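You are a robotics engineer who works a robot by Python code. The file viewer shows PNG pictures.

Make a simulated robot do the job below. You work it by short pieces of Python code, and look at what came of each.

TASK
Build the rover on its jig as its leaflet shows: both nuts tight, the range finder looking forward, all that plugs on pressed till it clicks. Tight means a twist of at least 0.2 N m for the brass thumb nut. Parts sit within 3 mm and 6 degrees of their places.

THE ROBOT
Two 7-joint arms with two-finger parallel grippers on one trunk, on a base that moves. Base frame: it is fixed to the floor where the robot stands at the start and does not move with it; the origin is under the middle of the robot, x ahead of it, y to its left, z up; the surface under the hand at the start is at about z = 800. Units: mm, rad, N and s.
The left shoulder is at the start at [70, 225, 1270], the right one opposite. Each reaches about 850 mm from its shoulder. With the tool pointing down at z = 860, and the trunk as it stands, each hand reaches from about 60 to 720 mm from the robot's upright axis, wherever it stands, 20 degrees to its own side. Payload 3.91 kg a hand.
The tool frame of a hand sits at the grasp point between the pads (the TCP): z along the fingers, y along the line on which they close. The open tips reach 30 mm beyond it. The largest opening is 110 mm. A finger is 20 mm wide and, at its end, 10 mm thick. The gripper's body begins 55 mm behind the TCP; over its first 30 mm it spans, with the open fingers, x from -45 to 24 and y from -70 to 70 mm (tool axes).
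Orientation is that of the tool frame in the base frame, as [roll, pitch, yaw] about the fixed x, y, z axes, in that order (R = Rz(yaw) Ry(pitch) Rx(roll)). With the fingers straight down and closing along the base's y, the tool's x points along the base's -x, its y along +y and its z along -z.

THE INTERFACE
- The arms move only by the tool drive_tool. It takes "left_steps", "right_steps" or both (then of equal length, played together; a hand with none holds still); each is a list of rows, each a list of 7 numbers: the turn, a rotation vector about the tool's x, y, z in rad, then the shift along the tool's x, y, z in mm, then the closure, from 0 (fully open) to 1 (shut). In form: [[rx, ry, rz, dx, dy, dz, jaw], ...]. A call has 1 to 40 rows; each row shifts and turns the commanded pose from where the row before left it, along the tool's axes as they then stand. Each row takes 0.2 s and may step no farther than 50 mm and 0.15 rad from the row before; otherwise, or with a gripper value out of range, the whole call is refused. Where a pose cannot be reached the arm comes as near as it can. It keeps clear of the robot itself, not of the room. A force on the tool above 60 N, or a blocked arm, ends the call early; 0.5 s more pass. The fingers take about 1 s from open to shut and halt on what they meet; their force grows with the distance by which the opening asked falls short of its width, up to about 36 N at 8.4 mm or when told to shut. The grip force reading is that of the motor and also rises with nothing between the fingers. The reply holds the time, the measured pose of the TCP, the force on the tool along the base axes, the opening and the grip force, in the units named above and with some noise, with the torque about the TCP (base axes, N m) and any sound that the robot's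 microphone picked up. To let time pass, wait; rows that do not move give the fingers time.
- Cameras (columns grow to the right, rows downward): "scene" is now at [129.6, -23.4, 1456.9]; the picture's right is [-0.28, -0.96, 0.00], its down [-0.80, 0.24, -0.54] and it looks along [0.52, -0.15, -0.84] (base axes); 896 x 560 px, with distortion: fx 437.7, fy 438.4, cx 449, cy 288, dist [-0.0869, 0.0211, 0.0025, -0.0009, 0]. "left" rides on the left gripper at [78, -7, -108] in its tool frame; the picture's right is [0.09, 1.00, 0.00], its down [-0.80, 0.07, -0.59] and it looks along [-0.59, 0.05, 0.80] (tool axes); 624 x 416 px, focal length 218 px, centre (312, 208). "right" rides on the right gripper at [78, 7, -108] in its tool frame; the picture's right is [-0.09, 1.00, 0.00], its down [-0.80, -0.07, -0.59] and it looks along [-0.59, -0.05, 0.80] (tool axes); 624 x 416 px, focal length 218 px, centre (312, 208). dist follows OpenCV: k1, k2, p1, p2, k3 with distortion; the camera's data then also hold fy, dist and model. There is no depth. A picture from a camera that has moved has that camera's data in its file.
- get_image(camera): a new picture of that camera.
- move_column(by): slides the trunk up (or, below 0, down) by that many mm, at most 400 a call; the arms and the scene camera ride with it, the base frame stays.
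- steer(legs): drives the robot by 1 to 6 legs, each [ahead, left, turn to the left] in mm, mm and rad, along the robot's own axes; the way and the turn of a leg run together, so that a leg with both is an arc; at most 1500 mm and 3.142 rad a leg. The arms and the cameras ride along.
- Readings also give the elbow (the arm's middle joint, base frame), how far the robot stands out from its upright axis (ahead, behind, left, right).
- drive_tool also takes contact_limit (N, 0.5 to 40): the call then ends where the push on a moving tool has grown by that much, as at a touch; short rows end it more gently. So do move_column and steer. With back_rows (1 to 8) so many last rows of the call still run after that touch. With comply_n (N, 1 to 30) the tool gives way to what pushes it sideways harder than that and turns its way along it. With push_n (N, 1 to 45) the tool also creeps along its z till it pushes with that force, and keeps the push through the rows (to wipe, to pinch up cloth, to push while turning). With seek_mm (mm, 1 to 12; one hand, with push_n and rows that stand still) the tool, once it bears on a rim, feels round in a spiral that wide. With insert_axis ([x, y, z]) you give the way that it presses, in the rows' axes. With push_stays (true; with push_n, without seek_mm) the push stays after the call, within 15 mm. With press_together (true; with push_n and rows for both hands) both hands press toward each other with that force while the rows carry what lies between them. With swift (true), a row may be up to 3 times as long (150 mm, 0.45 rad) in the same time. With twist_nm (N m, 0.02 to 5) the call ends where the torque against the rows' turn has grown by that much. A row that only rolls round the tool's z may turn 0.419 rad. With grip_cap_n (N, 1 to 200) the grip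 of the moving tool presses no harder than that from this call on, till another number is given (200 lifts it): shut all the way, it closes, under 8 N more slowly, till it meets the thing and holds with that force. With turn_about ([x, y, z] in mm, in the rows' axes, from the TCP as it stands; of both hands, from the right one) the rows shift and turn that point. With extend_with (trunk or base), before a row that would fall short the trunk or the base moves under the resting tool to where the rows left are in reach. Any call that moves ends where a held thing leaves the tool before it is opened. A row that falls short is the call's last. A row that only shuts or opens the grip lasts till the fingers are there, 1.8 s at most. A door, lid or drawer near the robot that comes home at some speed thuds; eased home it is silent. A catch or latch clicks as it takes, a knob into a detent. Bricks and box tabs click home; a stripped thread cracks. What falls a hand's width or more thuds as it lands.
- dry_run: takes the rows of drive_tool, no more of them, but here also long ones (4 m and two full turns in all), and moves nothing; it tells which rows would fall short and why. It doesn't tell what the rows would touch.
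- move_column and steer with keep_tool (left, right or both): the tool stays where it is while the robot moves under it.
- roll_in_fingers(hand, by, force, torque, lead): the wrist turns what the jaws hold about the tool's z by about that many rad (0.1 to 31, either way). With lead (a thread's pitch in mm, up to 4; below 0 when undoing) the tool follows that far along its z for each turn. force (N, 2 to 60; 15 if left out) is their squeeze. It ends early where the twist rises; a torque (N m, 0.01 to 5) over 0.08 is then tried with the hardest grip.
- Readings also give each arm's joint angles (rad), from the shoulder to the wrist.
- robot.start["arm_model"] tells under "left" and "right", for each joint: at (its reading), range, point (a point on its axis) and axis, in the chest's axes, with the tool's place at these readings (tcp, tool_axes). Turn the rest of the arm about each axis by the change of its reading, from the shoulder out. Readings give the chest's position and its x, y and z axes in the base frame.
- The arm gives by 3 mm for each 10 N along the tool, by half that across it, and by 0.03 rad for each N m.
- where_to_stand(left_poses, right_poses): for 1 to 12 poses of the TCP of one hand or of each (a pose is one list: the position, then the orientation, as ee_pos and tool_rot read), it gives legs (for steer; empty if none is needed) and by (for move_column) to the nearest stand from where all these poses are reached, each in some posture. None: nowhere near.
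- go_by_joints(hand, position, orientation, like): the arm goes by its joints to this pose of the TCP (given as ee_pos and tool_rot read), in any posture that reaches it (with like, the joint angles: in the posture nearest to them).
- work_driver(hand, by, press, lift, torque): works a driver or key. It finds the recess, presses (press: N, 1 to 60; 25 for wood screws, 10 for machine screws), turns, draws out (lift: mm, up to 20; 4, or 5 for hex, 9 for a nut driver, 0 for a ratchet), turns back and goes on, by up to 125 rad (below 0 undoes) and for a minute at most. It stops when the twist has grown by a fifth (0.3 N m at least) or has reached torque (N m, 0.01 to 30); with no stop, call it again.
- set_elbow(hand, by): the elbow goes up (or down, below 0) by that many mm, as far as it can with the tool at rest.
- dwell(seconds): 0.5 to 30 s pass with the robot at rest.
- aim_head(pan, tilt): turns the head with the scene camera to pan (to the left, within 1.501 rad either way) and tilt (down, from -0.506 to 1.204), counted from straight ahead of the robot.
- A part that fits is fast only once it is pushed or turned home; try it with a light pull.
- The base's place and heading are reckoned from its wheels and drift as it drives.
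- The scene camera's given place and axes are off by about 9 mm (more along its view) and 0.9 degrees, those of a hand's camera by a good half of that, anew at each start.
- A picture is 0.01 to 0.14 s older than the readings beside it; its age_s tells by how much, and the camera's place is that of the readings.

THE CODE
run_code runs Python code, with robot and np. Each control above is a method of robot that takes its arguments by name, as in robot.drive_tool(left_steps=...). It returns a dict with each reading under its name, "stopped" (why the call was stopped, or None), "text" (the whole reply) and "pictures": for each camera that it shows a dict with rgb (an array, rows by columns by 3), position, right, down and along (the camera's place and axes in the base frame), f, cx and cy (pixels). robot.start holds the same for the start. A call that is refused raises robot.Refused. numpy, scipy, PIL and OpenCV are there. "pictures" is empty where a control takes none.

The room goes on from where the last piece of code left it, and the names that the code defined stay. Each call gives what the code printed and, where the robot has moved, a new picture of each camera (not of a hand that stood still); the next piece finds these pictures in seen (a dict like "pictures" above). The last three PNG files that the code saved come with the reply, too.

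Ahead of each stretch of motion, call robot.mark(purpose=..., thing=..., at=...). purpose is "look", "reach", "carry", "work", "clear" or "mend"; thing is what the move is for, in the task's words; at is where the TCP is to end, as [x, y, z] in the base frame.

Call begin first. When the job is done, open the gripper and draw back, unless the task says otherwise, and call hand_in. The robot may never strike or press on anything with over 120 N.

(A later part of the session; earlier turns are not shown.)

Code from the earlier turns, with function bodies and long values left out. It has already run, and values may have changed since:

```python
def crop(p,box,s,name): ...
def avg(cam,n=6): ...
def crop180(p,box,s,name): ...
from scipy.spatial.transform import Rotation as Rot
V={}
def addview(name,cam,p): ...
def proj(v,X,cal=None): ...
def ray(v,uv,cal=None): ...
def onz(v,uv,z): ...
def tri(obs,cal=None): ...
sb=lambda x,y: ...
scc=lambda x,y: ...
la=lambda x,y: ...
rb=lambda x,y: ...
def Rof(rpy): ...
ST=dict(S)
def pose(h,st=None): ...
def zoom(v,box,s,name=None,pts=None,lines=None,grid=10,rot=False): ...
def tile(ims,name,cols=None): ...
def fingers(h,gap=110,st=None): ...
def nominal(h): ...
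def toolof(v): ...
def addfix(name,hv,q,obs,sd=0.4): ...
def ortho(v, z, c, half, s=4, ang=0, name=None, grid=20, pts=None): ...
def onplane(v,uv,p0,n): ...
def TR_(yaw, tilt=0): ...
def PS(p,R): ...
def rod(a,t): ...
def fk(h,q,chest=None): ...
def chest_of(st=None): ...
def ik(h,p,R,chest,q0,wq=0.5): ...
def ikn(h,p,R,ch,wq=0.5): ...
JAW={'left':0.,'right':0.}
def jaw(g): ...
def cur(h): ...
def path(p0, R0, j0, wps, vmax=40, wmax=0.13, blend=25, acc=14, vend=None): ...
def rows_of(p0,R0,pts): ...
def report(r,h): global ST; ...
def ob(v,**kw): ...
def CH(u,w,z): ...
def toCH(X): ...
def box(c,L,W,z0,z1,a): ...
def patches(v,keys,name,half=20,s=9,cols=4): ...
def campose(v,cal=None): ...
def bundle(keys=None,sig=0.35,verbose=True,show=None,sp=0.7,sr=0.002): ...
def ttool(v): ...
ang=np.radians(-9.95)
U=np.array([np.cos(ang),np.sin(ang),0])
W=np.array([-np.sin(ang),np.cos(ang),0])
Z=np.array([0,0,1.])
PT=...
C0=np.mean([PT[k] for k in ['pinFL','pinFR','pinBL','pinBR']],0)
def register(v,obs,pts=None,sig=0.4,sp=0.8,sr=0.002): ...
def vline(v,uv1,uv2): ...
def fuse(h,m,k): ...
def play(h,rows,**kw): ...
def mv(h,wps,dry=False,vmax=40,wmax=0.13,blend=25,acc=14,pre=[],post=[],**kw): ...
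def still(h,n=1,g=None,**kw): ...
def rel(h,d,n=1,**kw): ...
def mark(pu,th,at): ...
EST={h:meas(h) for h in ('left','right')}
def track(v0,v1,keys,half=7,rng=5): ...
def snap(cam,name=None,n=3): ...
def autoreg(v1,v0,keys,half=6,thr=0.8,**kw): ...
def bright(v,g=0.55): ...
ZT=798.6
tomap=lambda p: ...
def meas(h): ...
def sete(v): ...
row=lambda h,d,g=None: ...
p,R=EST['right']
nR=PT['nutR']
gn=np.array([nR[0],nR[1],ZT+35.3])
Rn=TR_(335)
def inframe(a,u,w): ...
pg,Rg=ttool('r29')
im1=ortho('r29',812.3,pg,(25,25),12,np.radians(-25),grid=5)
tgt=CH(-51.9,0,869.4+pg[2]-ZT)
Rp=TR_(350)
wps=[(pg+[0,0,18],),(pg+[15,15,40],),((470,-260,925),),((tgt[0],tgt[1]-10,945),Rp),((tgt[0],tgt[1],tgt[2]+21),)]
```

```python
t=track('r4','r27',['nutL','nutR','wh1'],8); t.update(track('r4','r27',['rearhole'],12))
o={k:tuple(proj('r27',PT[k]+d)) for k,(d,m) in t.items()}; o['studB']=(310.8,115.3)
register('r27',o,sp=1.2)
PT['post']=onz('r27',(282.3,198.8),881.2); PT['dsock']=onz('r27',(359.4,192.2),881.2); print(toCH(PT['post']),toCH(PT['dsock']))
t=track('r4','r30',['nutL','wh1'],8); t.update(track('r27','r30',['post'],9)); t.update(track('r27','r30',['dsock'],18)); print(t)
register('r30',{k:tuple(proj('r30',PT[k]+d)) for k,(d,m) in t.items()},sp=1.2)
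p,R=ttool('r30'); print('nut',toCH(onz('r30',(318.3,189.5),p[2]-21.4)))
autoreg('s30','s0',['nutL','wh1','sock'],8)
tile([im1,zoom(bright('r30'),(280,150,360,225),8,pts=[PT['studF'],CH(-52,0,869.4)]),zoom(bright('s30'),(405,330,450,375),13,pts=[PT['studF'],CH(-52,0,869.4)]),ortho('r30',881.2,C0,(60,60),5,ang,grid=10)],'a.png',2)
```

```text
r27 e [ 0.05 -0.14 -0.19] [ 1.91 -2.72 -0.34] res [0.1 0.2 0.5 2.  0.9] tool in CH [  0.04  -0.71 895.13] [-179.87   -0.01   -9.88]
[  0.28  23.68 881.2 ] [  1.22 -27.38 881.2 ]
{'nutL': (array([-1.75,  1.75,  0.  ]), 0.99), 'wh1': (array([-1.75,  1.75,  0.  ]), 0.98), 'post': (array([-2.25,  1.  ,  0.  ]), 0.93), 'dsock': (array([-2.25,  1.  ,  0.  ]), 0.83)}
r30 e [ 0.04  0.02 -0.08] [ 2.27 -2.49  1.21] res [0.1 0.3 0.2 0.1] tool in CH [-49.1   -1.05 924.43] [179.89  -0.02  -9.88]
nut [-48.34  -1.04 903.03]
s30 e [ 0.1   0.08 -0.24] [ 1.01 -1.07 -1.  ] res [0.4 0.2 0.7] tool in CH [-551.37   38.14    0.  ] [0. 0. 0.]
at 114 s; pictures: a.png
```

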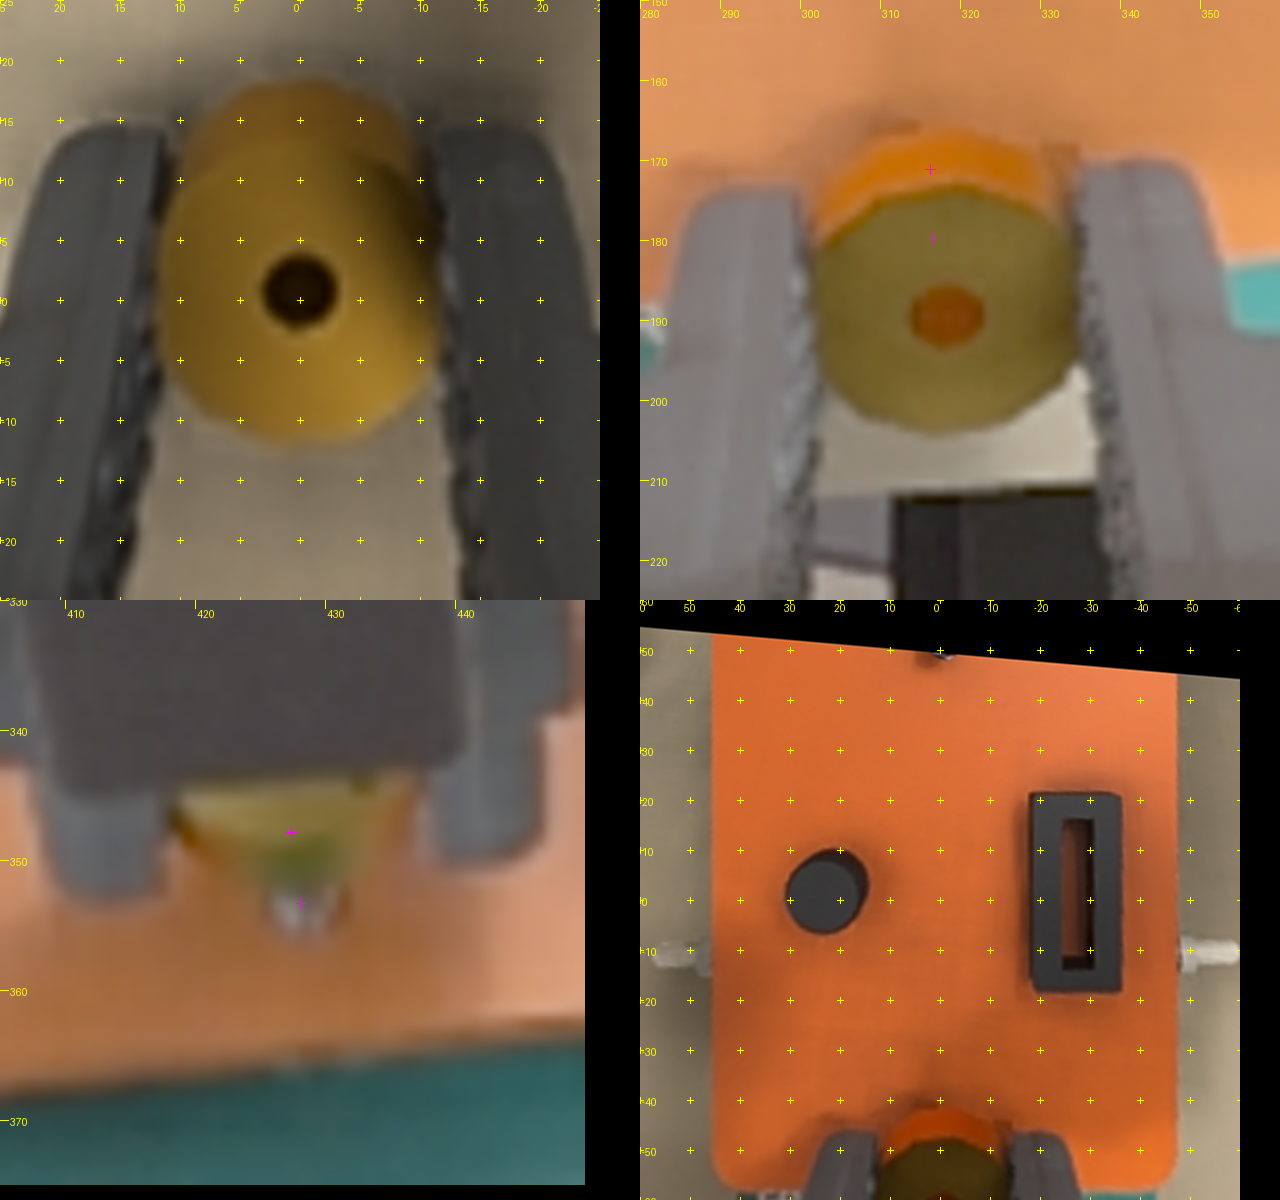

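```python
fuse('right',ttool('r30'),0.8)
r=play('right',[row('right',-2.9*U+0.8*W-1*Z)]+[row('right',-1.5*Z)]*8,contact_limit=4)
def reg30(v):
    t=track('r4',v,['nutL','wh1'],8); t.update(track('r30',v,['post'],9)); t.update(track('r30',v,['dsock'],18))
    register(v,{k:tuple(proj(v,PT[k]+d)) for k,(d,m) in t.items()},sp=1.2)
snap('right','r31'); snap('scene','s31'); reg30('r31')
p,R=ttool('r31'); print('nut',toCH(onz('r31',(318.3,189.5),p[2]-21.4)))
V['s31']['e']=V['s30']['e']
tile([zoom(bright('r31'),(280,150,360,225),8,pts=[PT['studF'],CH(-52,0,869.4)]),zoom(bright('s31'),(405,330,450,375),13,pts=[PT['studF'],CH(-52,0,869.4)])],'a.png',2)
```

```text
t 116.6 stop None | tcp [ 481.5 -123.2  912.3] rpy [179.8   0.   -9.9] read [481.8, -122.7, 911.3] F [-0.1, -1.2, -0.8] T [-0.01, 0.0, -0.03] gap 23.3 36.3 q [1.95, 0.349, -1.936, 2.124, -1.196, 0.18, 0.354] ["right joints allow a turn about the tool's z of: [2.618, -3.491]"]
r31 e [ 0.06 -0.02 -0.02] [ 3.21 -1.76  0.3 ] res [0.2 0.2 0.2 0.2] tool in CH [-52.36  -1.16 912.64] [179.87   0.04  -9.88]
nut [-51.62  -1.16 891.24]
at 117 s; pictures: scene, right, a.png
```

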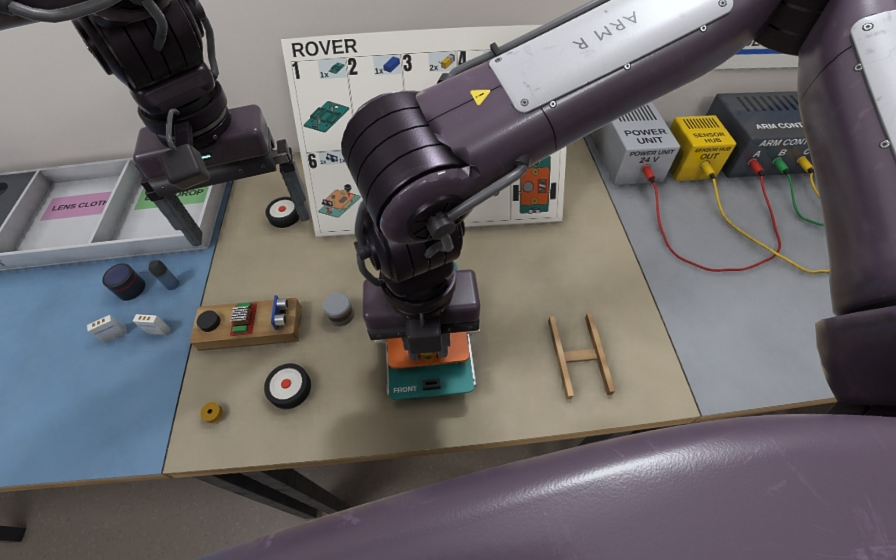

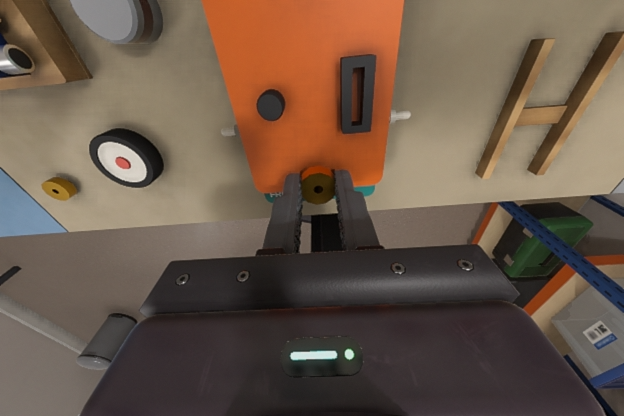

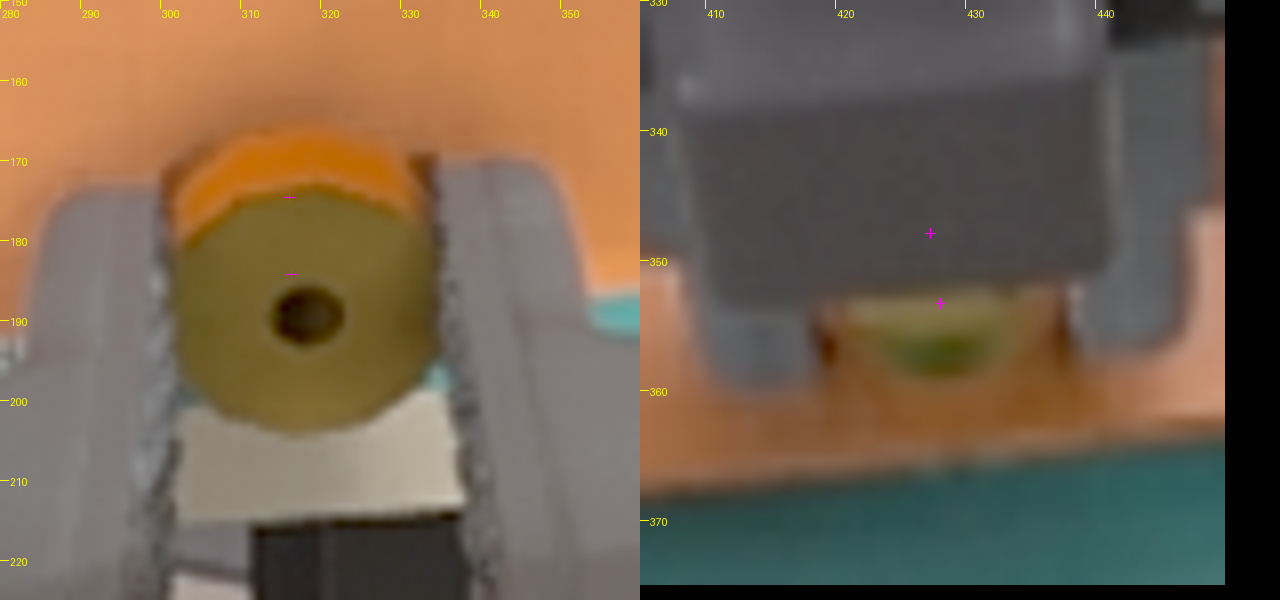

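```python
r=play('right',[row('right',-1.5*Z)]*6,contact_limit=4)
snap('right','r32'); reg30('r32')
```

```text
t 118.0 stop stopped in row 4 (right hand): the force on the tool changed by as much as was asked; the commanded pose now lies on the row's line, as far along as the tool got | tcp [ 480.8 -122.   908.8] rpy [179.8  -0.1  -9.9] read [481.8, -122.1, 908.8] F [0.8, 1.1, -1.4] T [-0.09, -0.05, 0.03] gap 23.3 35.7 q [1.943, 0.346, -1.941, 2.122, -1.194, 0.171, 0.356] ["right joints allow a turn about the tool's z of: [2.618, -3.491]", "stopped in row 4 (right hand): the force on the tool changed by as much as was asked; the commanded pose now lies on the row's line, as far along as the tool got"]
r32 e [0.   0.05 0.04] [ 4.18 -2.45  0.7 ] res [0.2 0.3 0.2 0.3] tool in CH [-52.17  -0.65 909.52] [179.76  -0.07  -9.89]
at 118 s; pictures: scene, right
```

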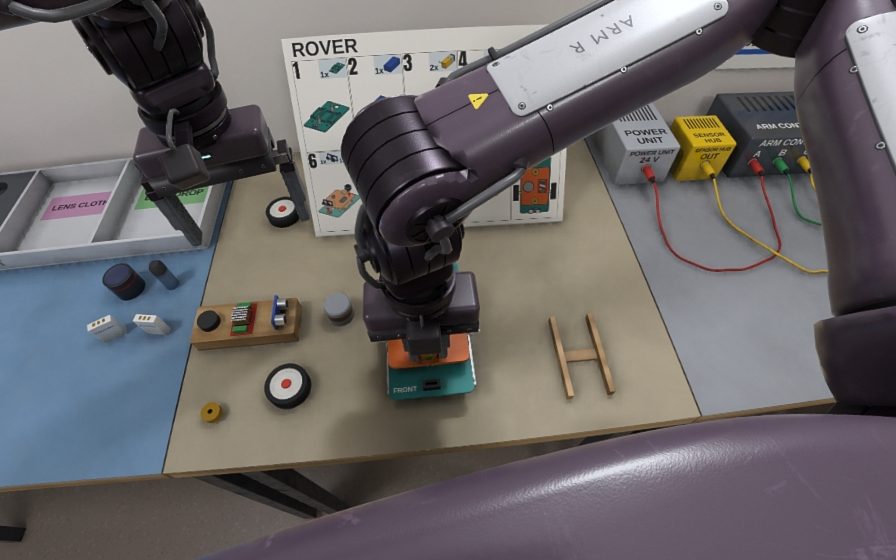

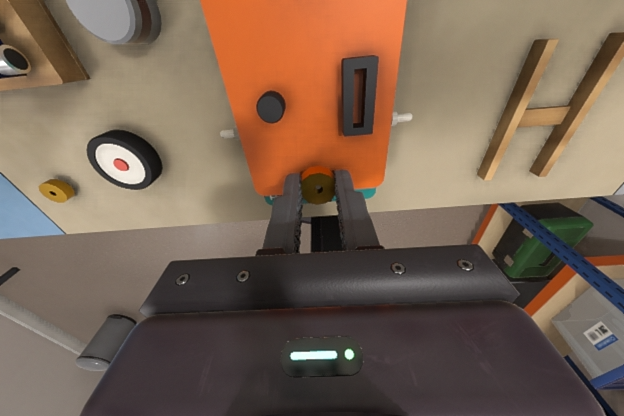

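```python
mark('work','brass thumb nut',CH(-52,0,904.5))
r=robot.roll_in_fingers(hand='right',by=31,force=15,torque=0.3,lead=1.0); report(r,'right')
EST['right']=meas('right'); JAW['right']=jaw(ST['right_finger_gap'])
snap('right','r33'); snap('scene','s33'); snap('left','l33')
tile([zoom(bright('r33'),(270,140,370,230),7,pts=[PT['studF'],CH(-52,0,869.4)]),zoom(bright('s33'),(395,320,460,385),10,pts=[PT['studF'],CH(-52,0,869.4)])],'a.png',2)
```

```text
t 186.6 stop the twist at the wrist rose to the torque asked for | tcp [ 483.6 -121.5  906.6] rpy [179.6  -0.5   7.5] read [484.2, -121.5, 904.2] F [0.1, 0.1, -0.6] T [0.02, -0.01, -0.01] gap 37.3 0.1 q [1.693, 0.396, -1.71, 2.08, -1.442, 0.038, -0.012] ['fingers rolled: 25.866', 'strokes: 11', 'stopped: the twist at the wrist rose to the torque asked for']
at 187 s; pictures: scene, right, a.png
```

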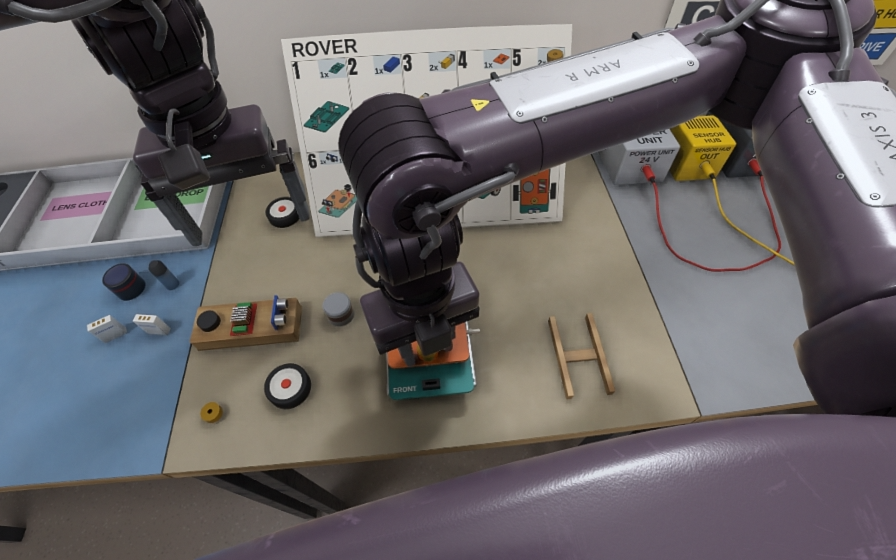

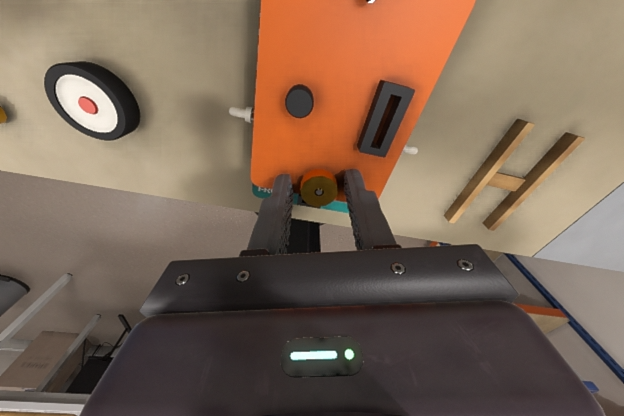

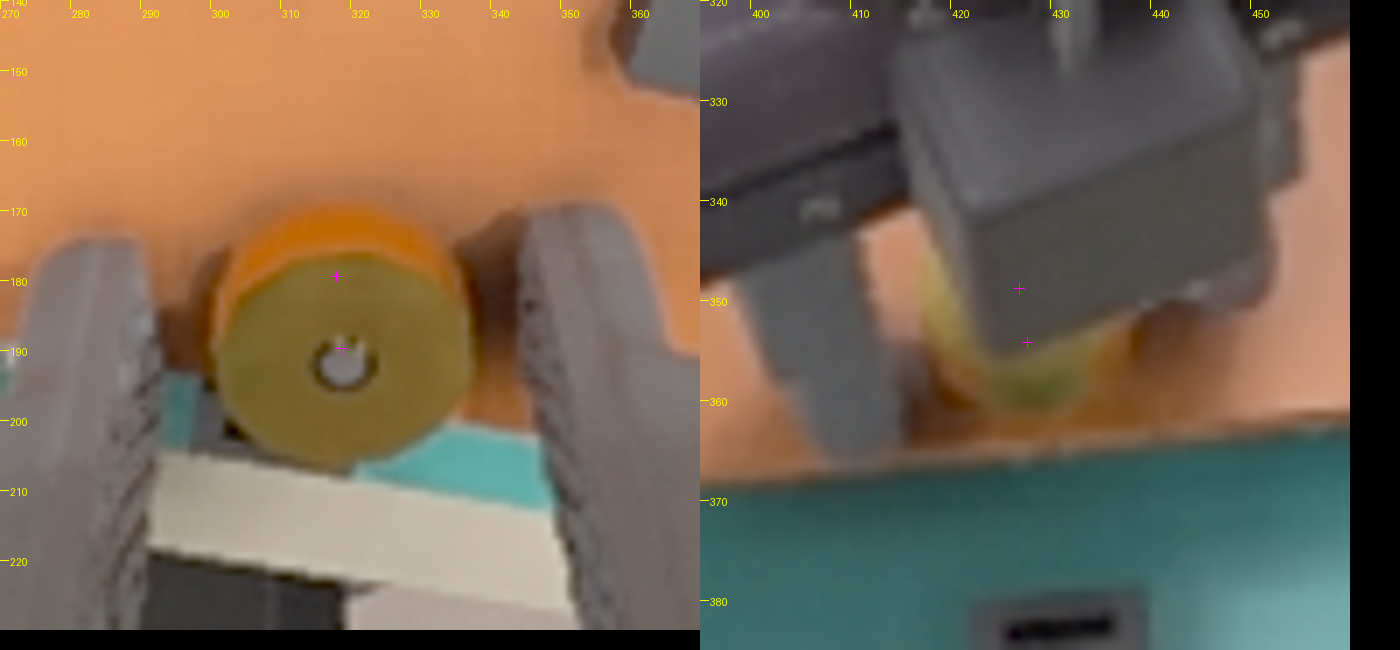

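```python
def mkrows(h,wps,vmax=40,wmax=0.13,blend=25,acc=14):
    p0,R0=EST[h]; return rows_of(p0,R0,path(p0,R0,JAW[h],wps,vmax,wmax,blend,acc))
def play2(rl,rr,dry=False,**kw):
    n=max(len(rl),len(rr)); pad=lambda r:r+[[0,0,0,0,0,0,r[-1][6]]]*(n-len(r)); rl,rr=pad(rl),pad(rr)
    if dry:
        r=robot.dry_run(left_steps=rl,right_steps=rr); print(n,r['text']); return 'short' not in r['text']
    r=robot.drive_tool(left_steps=rl,right_steps=rr,**kw)
    for h,rows in (('left',rl),('right',rr)):
        JAW[h]=rows[-1][6]; report(r,h); p,R=EST[h]
        for w in rows: p=p+R@np.array(w[3:6]); R=R@Rot.from_rotvec(w[:3]).as_matrix()
        EST[h]=(p,R); m=meas(h)
        if r['stopped'] or np.linalg.norm(m[0]-p)>4: EST[h]=m
        else: fuse(h,m,0.35)
    return r
EST['left']=meas('left'); p,R=EST['right']
nL=PT['nutL']; gn=np.array([nL[0],nL[1],ZT+35.3]); Rn=TR_(125); park=np.array([490,-340,930.])
rr=mkrows('right',[(p+[0,0,25],),(p+[0,0,55],),(park,TR_(262,15),60)],blend=30)
rl=mkrows('left',[(gn+[5,-5,80],Rn,44),(gn+[0,0,20],)],blend=40)
if play2(rl,rr,dry=True):
    mark('reach','second brass thumb nut',gn); play2(rl,rr)
    snap('left','l34'); snap('right','r34'); snap('scene','s34')
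    tile([ortho('l34',812.6,nL,(30,30),10,np.radians(125),grid=10),zoom('s34',(370,250,490,410),4),zoom('r34',(230,130,410,250),4)],'a.png')
    print(EST['left'][0],nL)
```

```text
19 every row is in reach
t 191.8 stop None | tcp [509.1 170.6 851.9] rpy [180.   -0.3 125. ] read [508.0, 170.4, 851.8] F [-0.2, -0.3, 0.7] T [0.0, 0.0, -0.01] gap 44.8 0.0 q [1.937, 1.025, -2.227, 2.142, -1.189, -0.023, 1.655] ["left joints allow a turn about the tool's z of: [4.712, -1.396]", "right joints allow a turn about the tool's z of: [1.92, -4.014]"]
t 191.8 stop None | tcp [ 491.9 -338.2  928.5] rpy [-179.7   15.2  -97.5] read [491.7, -338.0, 927.1] F [-0.4, -0.4, 0.5] T [-0.04, -0.01, 0.02] gap 60.4 0.1 q [2.009, 1.41, -2.004, 2.285, -1.297, 0.187, 1.028] ["left joints allow a turn about the tool's z of: [4.712, -1.396]", "right joints allow a turn about the tool's z of: [1.92, -4.014]"]
[510.12 168.76 853.35] [510.   168.97 813.42]
at 192 s; pictures: scene, right, left
```

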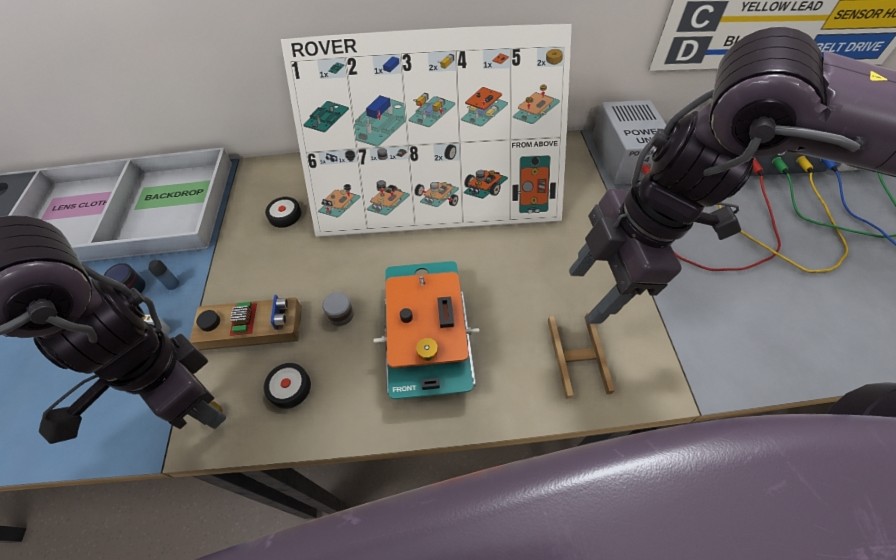

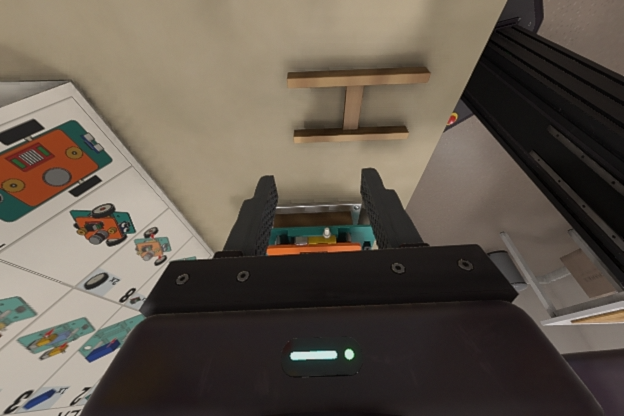

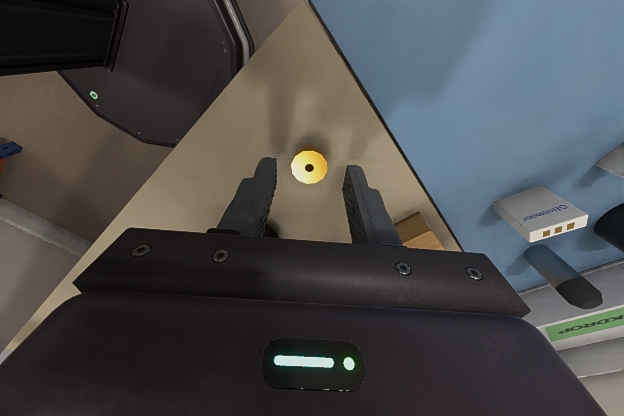

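```python
def darkblob(v,uv,r=6):
    g=V[v]['rgb'].astype(float).mean(2); x,y=int(uv[0]),int(uv[1]); a=g[y-r:y+r+1,x-r:x+r+1]
    w=np.clip((a.max()+a.min())/2-a,0,None); yy,xx=np.mgrid[y-r:y+r+1,x-r:x+r+1]; return ((w*xx).sum()/w.sum()+.5,(w*yy).sum()/w.sum()+.5)
uv=darkblob('l34',(309,167)); off=onz('l34',uv,812.8)-[nL[0],nL[1],812.8]; print(uv,off)
im0=ortho('l34',812.8,nL,(25,25),10,np.radians(125),grid=5)
assert np.linalg.norm(off)<5
EST['left']=(EST['left'][0]-off,EST['left'][1])
r=mv('left',[(gn+[0,0,10],Rn),(gn+[0,0,0.5],)],vmax=8,acc=6,blend=8,contact_limit=6)
still('left',1,0)
snap('left','l35'); pg,Rg=ttool('l35'); print(pg)
im1=ortho('l35',812.8,pg,(25,25),10,np.radians(125),grid=5)
hN=pg[2]-ZT; tgt=CH(51.9,0,869.4+hN); Rp=TR_(80)
wps=[(pg+[0,0,30],),(pg+[10,-30,85],),((570,-60,945),TR_(90)),((tgt[0],tgt[1],945),Rp),((tgt[0],tgt[1],tgt[2]+21),)]
if 22<ST['left_finger_gap']<28 and mv('left',wps,blend=30,dry=True):
    mark('carry','second brass thumb nut',tgt+5*Z); mv('left',wps,blend=30,post=[[0,0,0,0,0,0,1.0]])
    snap('left','l36'); snap('scene','s36')
    tile([im0,im1],'b.png')
    tile([zoom('l36',(180,80,420,250),5,pts=[PT[k] for k in ['studB','studF','post','dsock','rearhole']]+[CH(52,0,869.4)]),zoom('s36',(385,230,465,330),7,pts=[PT['studB'],PT['post']])],'a.png',1)
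```

```text
(np.float64(309.46690966266436), np.float64(167.94546883933674)) [-0.86 -0.79  0.  ]
t 193.0 stop None | tcp [506.1 169.  833.7] rpy [180.   -0.3 125. ] read [505.8, 171.7, 833.6] F [0.2, 0.6, -0.1] T [0.01, 0.0, 0.02] gap 44.8 0.0 q [1.845, 1.03, -2.192, 2.119, -1.173, -0.077, 1.634] ["left joints allow a turn about the tool's z of: [4.712, -1.396]"]
t 194.1 stop None | tcp [505.9 169.7 834.3] rpy [-179.9    0.3  125. ] read [505.8, 171.5, 834.0] F [-0.4, 0.0, 0.1] T [-0.02, 0.0, 0.02] gap 23.2 36.6 q [1.847, 1.038, -2.19, 2.121, -1.168, -0.075, 1.627] ["left joints allow a turn about the tool's z of: [4.712, -1.396]"]
[508.64 168.62 834.44]
13 every row is in reach
t 197.1 stop None | tcp [ 585.6 -142.2  927.3] rpy [-179.9    0.3   80.1] read [586.3, -141.0, 927.0] F [0.5, -0.6, -0.3] T [-0.04, 0.02, 0.02] gap 23.1 35.7 q [1.941, -0.009, -1.965, 1.515, -1.189, 0.389, 1.346] ["left joints allow a turn about the tool's z of: [3.142, -1.745]"]
at 197 s; pictures: scene, left, b.png, a.png
```

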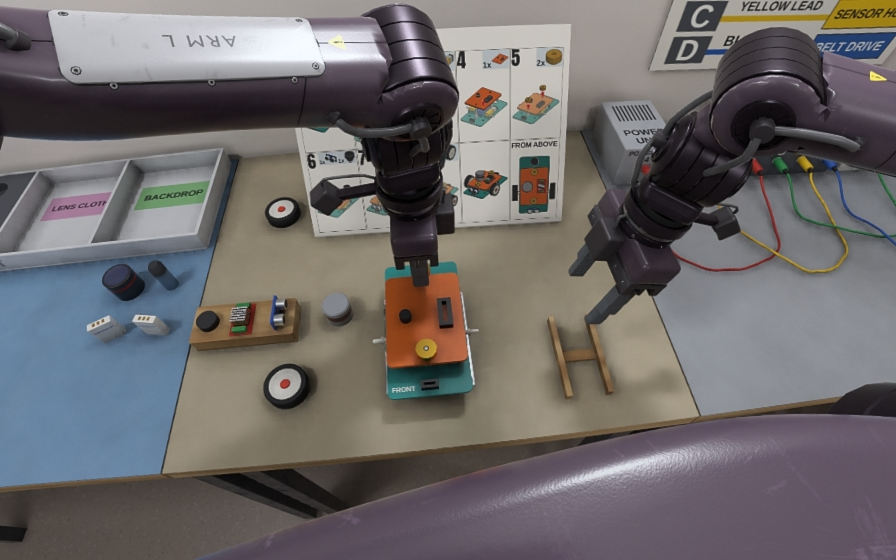

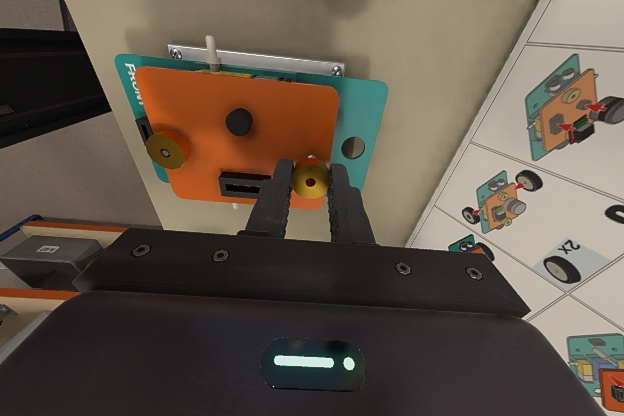

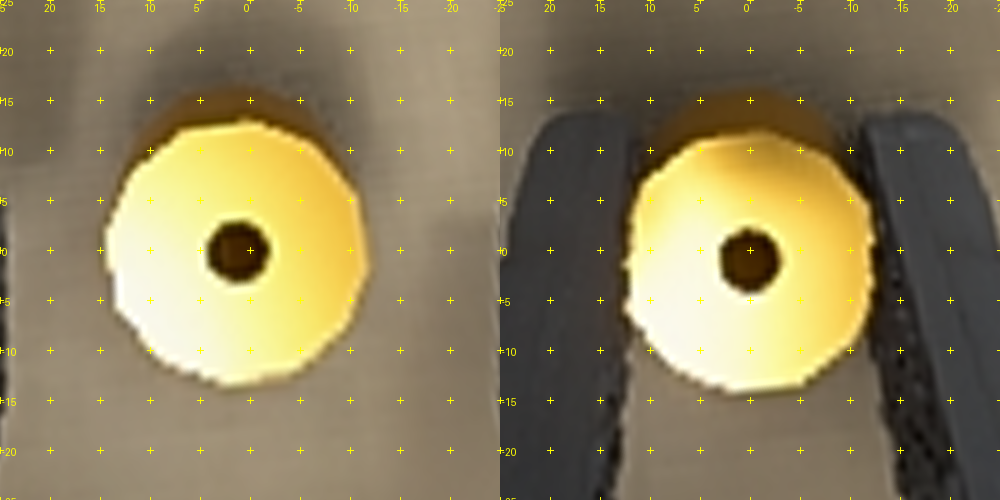

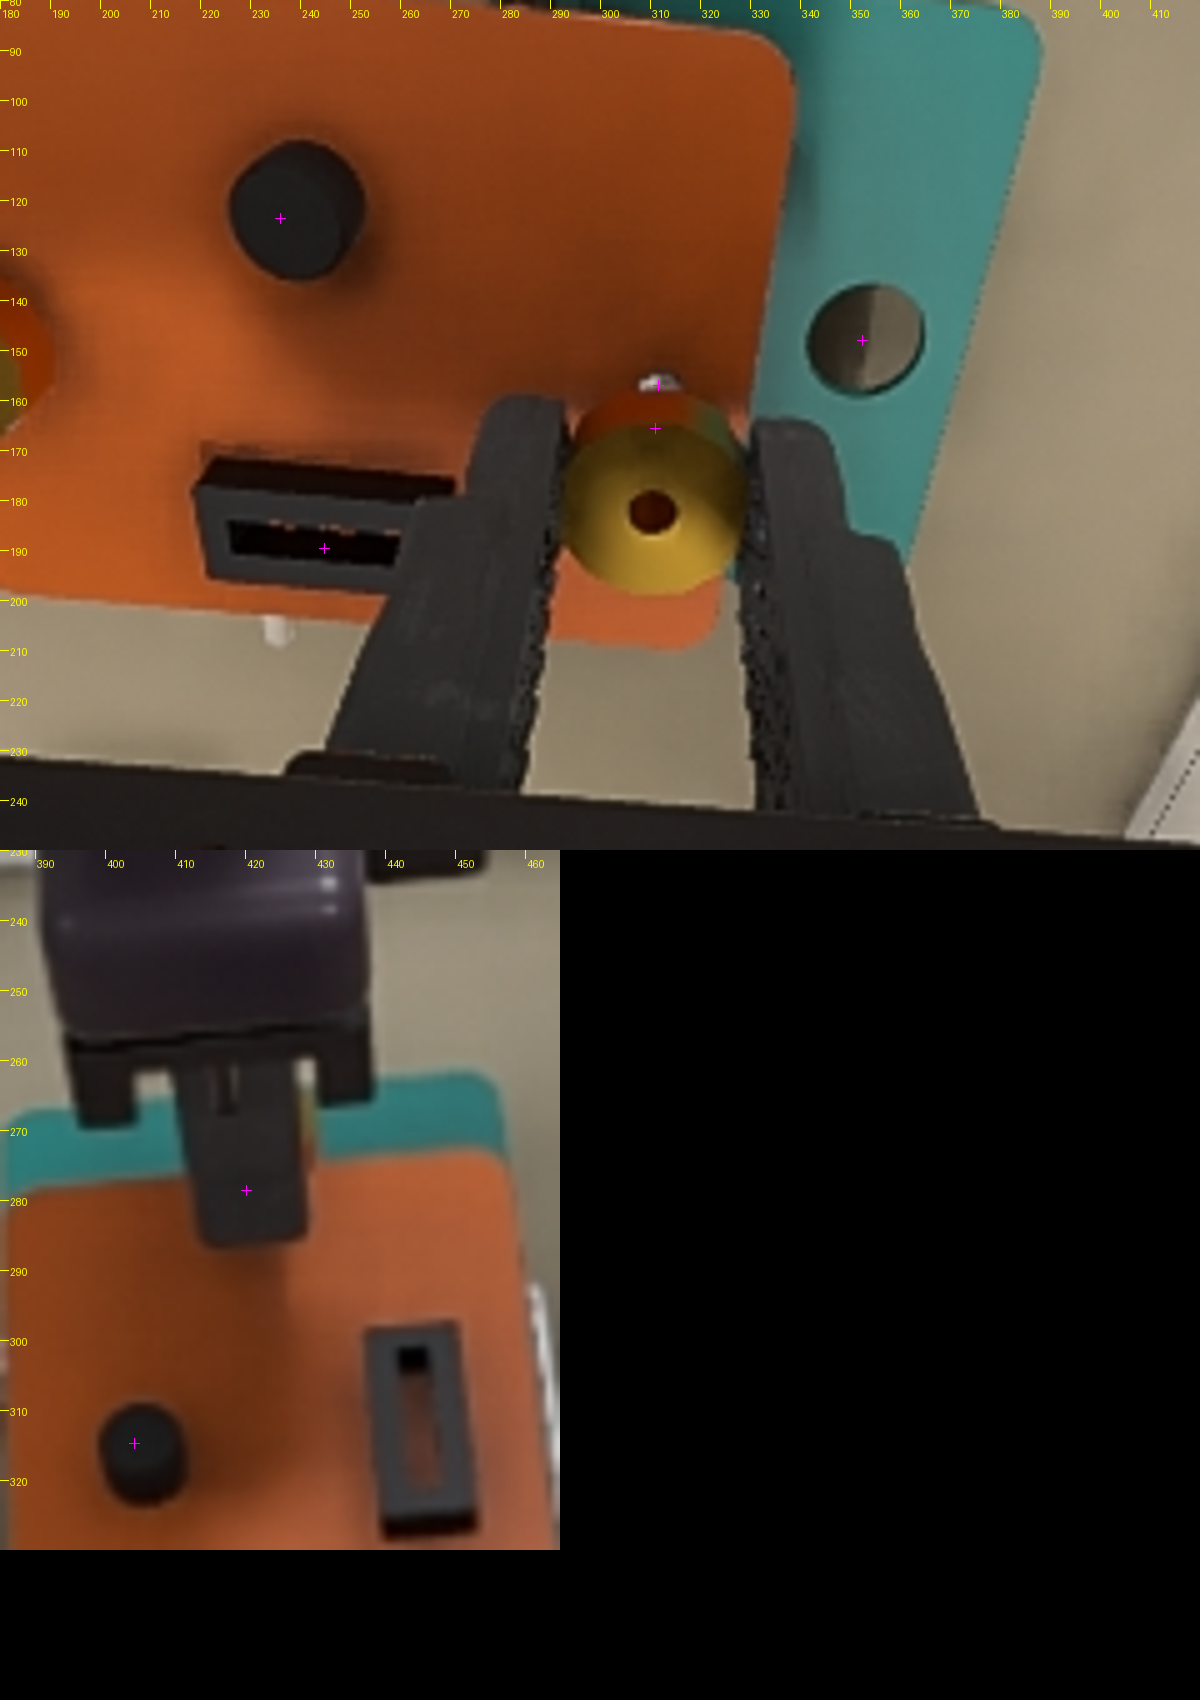

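```python
PT['sB0']=CH(51.9,0,869.4)
register('l36',dict(post=(237,124.2),rearhole=(353.2,147.9),sB0=(311.7,157.3),studF=(165.3,152.6)),sp=1.2)
p,R=ttool('l36'); c=onz('l36',(310.5,182.3),p[2]-21.6); print('nut',toCH(c)); d=CH(51.9,0,c[2])-c
assert np.linalg.norm(d)<4
fuse('left',(p,R),0.8)
r=play('left',[row('left',0.9*d-1.5*Z)]+[row('left',-2*Z)]*10,contact_limit=4)
snap('left','l37'); p,R=autoreg('l37','l36',['post','studF'],9,sp=1.2); print('nut',toCH(onz('l37',(310.5,182.3),p[2]-21.6)))
zoom(bright('l37',.7),(130,80,400,250),5,'a.png',pts=[PT[k] for k in ['studB','studF','post','dsock','rearhole']])
```

```text
l36 e [ 0.09 -0.01 -0.15] [1.51 0.03 0.09] res [0.2 0.5 0.4 0.3] tool in CH [ 51.44  -0.45 927.41] [-179.92    0.22   79.96]
nut [ 51.36  -1.29 905.81]
t 199.9 stop stopped in row 11 (left hand): the force on the tool changed by as much as was asked; the commanded pose now lies on the row's line, as far along as the tool got | tcp [ 586.4 -141.   909.8] rpy [-179.9    0.3   80. ] read [586.2, -139.6, 909.1] F [-1.6, -1.0, -1.1] T [-0.01, 0.04, 0.0] gap 23.1 35.9 q [1.904, -0.01, -1.984, 1.506, -1.168, 0.358, 1.34] ["left joints allow a turn about the tool's z of: [2.967, -1.745]", "stopped in row 11 (left hand): the force on the tool changed by as much as was asked; the commanded pose now lies on the row's line, as far along as the tool got"]
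l37 e [-0.01 -0.02 -0.14] [ 1.63 -0.25 -0.45] res [0.3 0.4] tool in CH [ 52.18   0.65 909.36] [-179.95    0.31   79.82]
nut [ 52.1   -0.23 887.76]
at 200 s; pictures: scene, left, a.png
```

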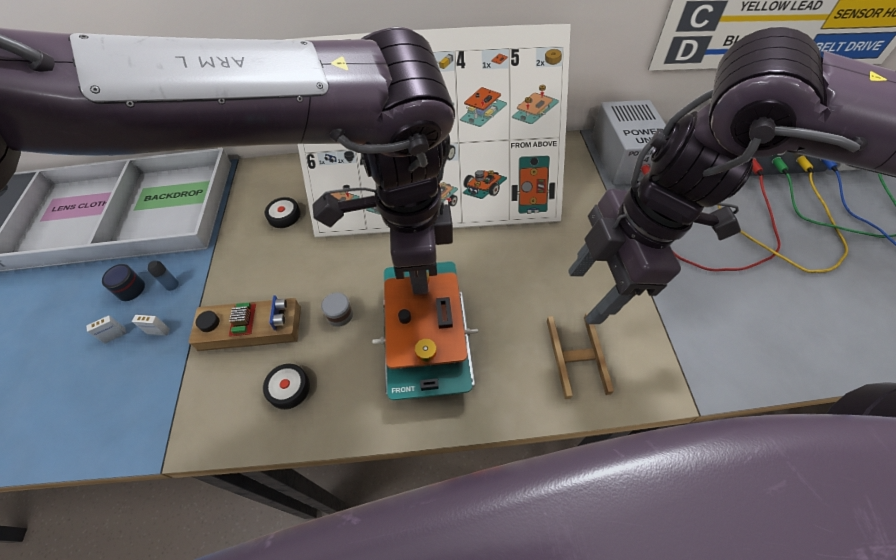

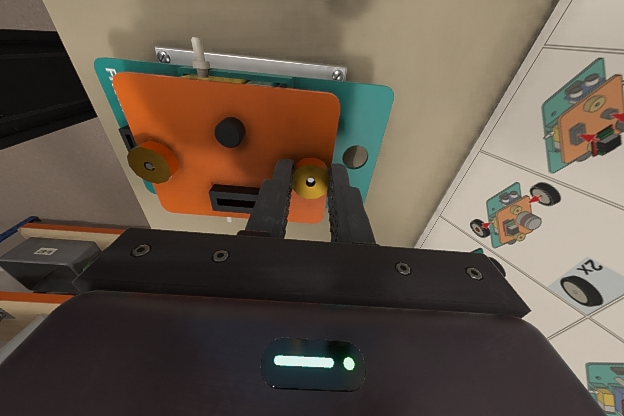

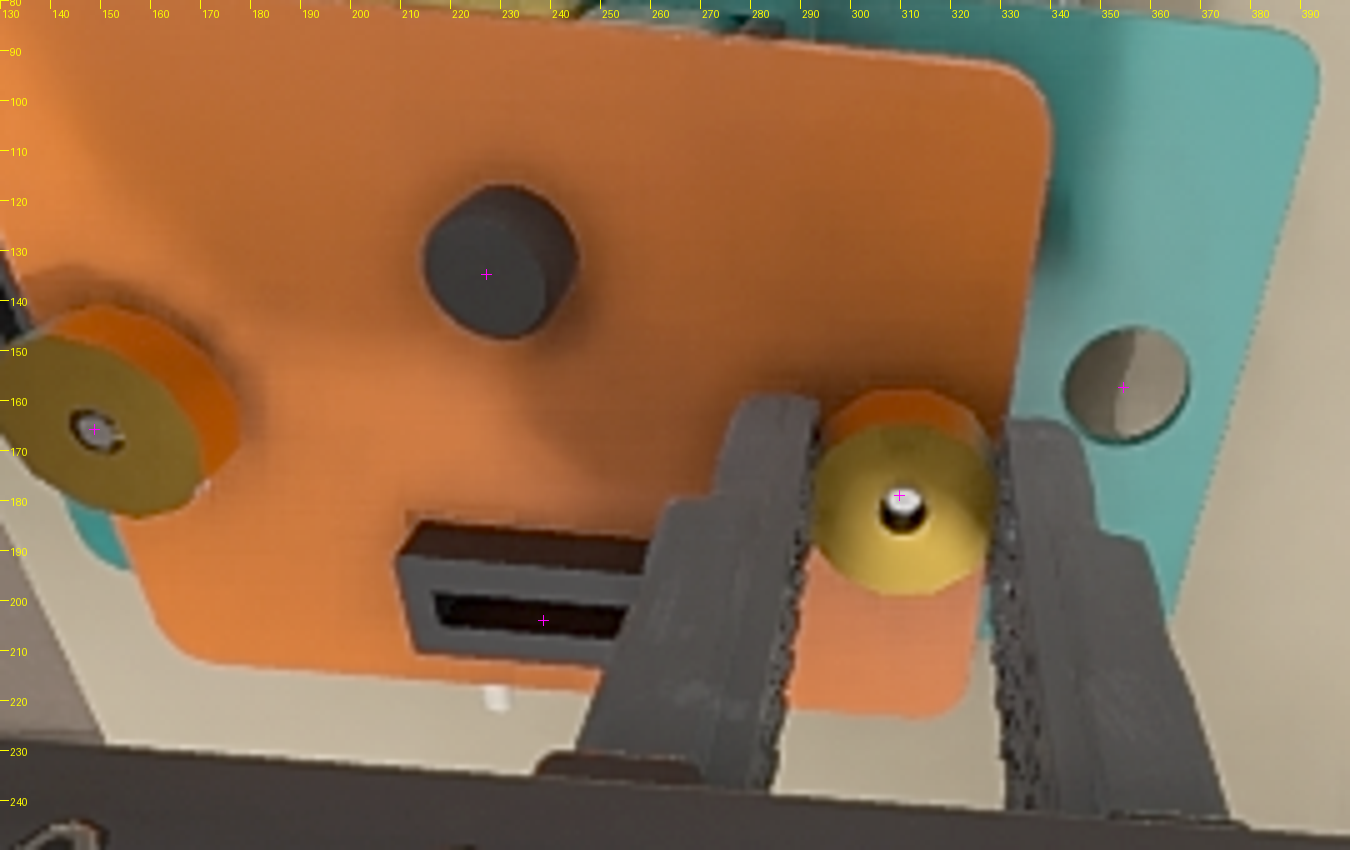

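```python
mark('work','second brass thumb nut',CH(52,0,905))
r=robot.roll_in_fingers(hand='left',by=31,force=15,torque=0.3,lead=1.0); report(r,'left')
EST['left']=meas('left'); JAW['left']=jaw(ST['left_finger_gap'])
snap('left','l38'); snap('scene','s38')
zoom(bright('l38'),(260,130,370,230),7,'a.png',pts=[PT['studB'],PT['sB0']])
blk=np.array([625,90,0]); ab=np.radians(-10)
V['l15']['e']=np.zeros(6); 
tile([ortho(v,826,blk,(45,100),4.5,ab) for v in ['s15','l15','l18','r10','r4','r26']],'b.png',2)
```

```text
t 273.7 stop the twist at the wrist rose to the torque asked for | tcp [ 587.3 -141.4  907.2] rpy [-179.8    0.7  106.5] read [585.3, -139.6, 907.5] F [0.5, 0.1, -0.4] T [0.02, 0.03, 0.03] gap 36.9 0.1 q [1.653, 0.049, -1.686, 1.435, -1.459, 0.096, 1.667] ['fingers rolled: 25.639', 'strokes: 12', 'stopped: the twist at the wrist rose to the torque asked for']
at 274 s; pictures: scene, left, a.png, b.png
```

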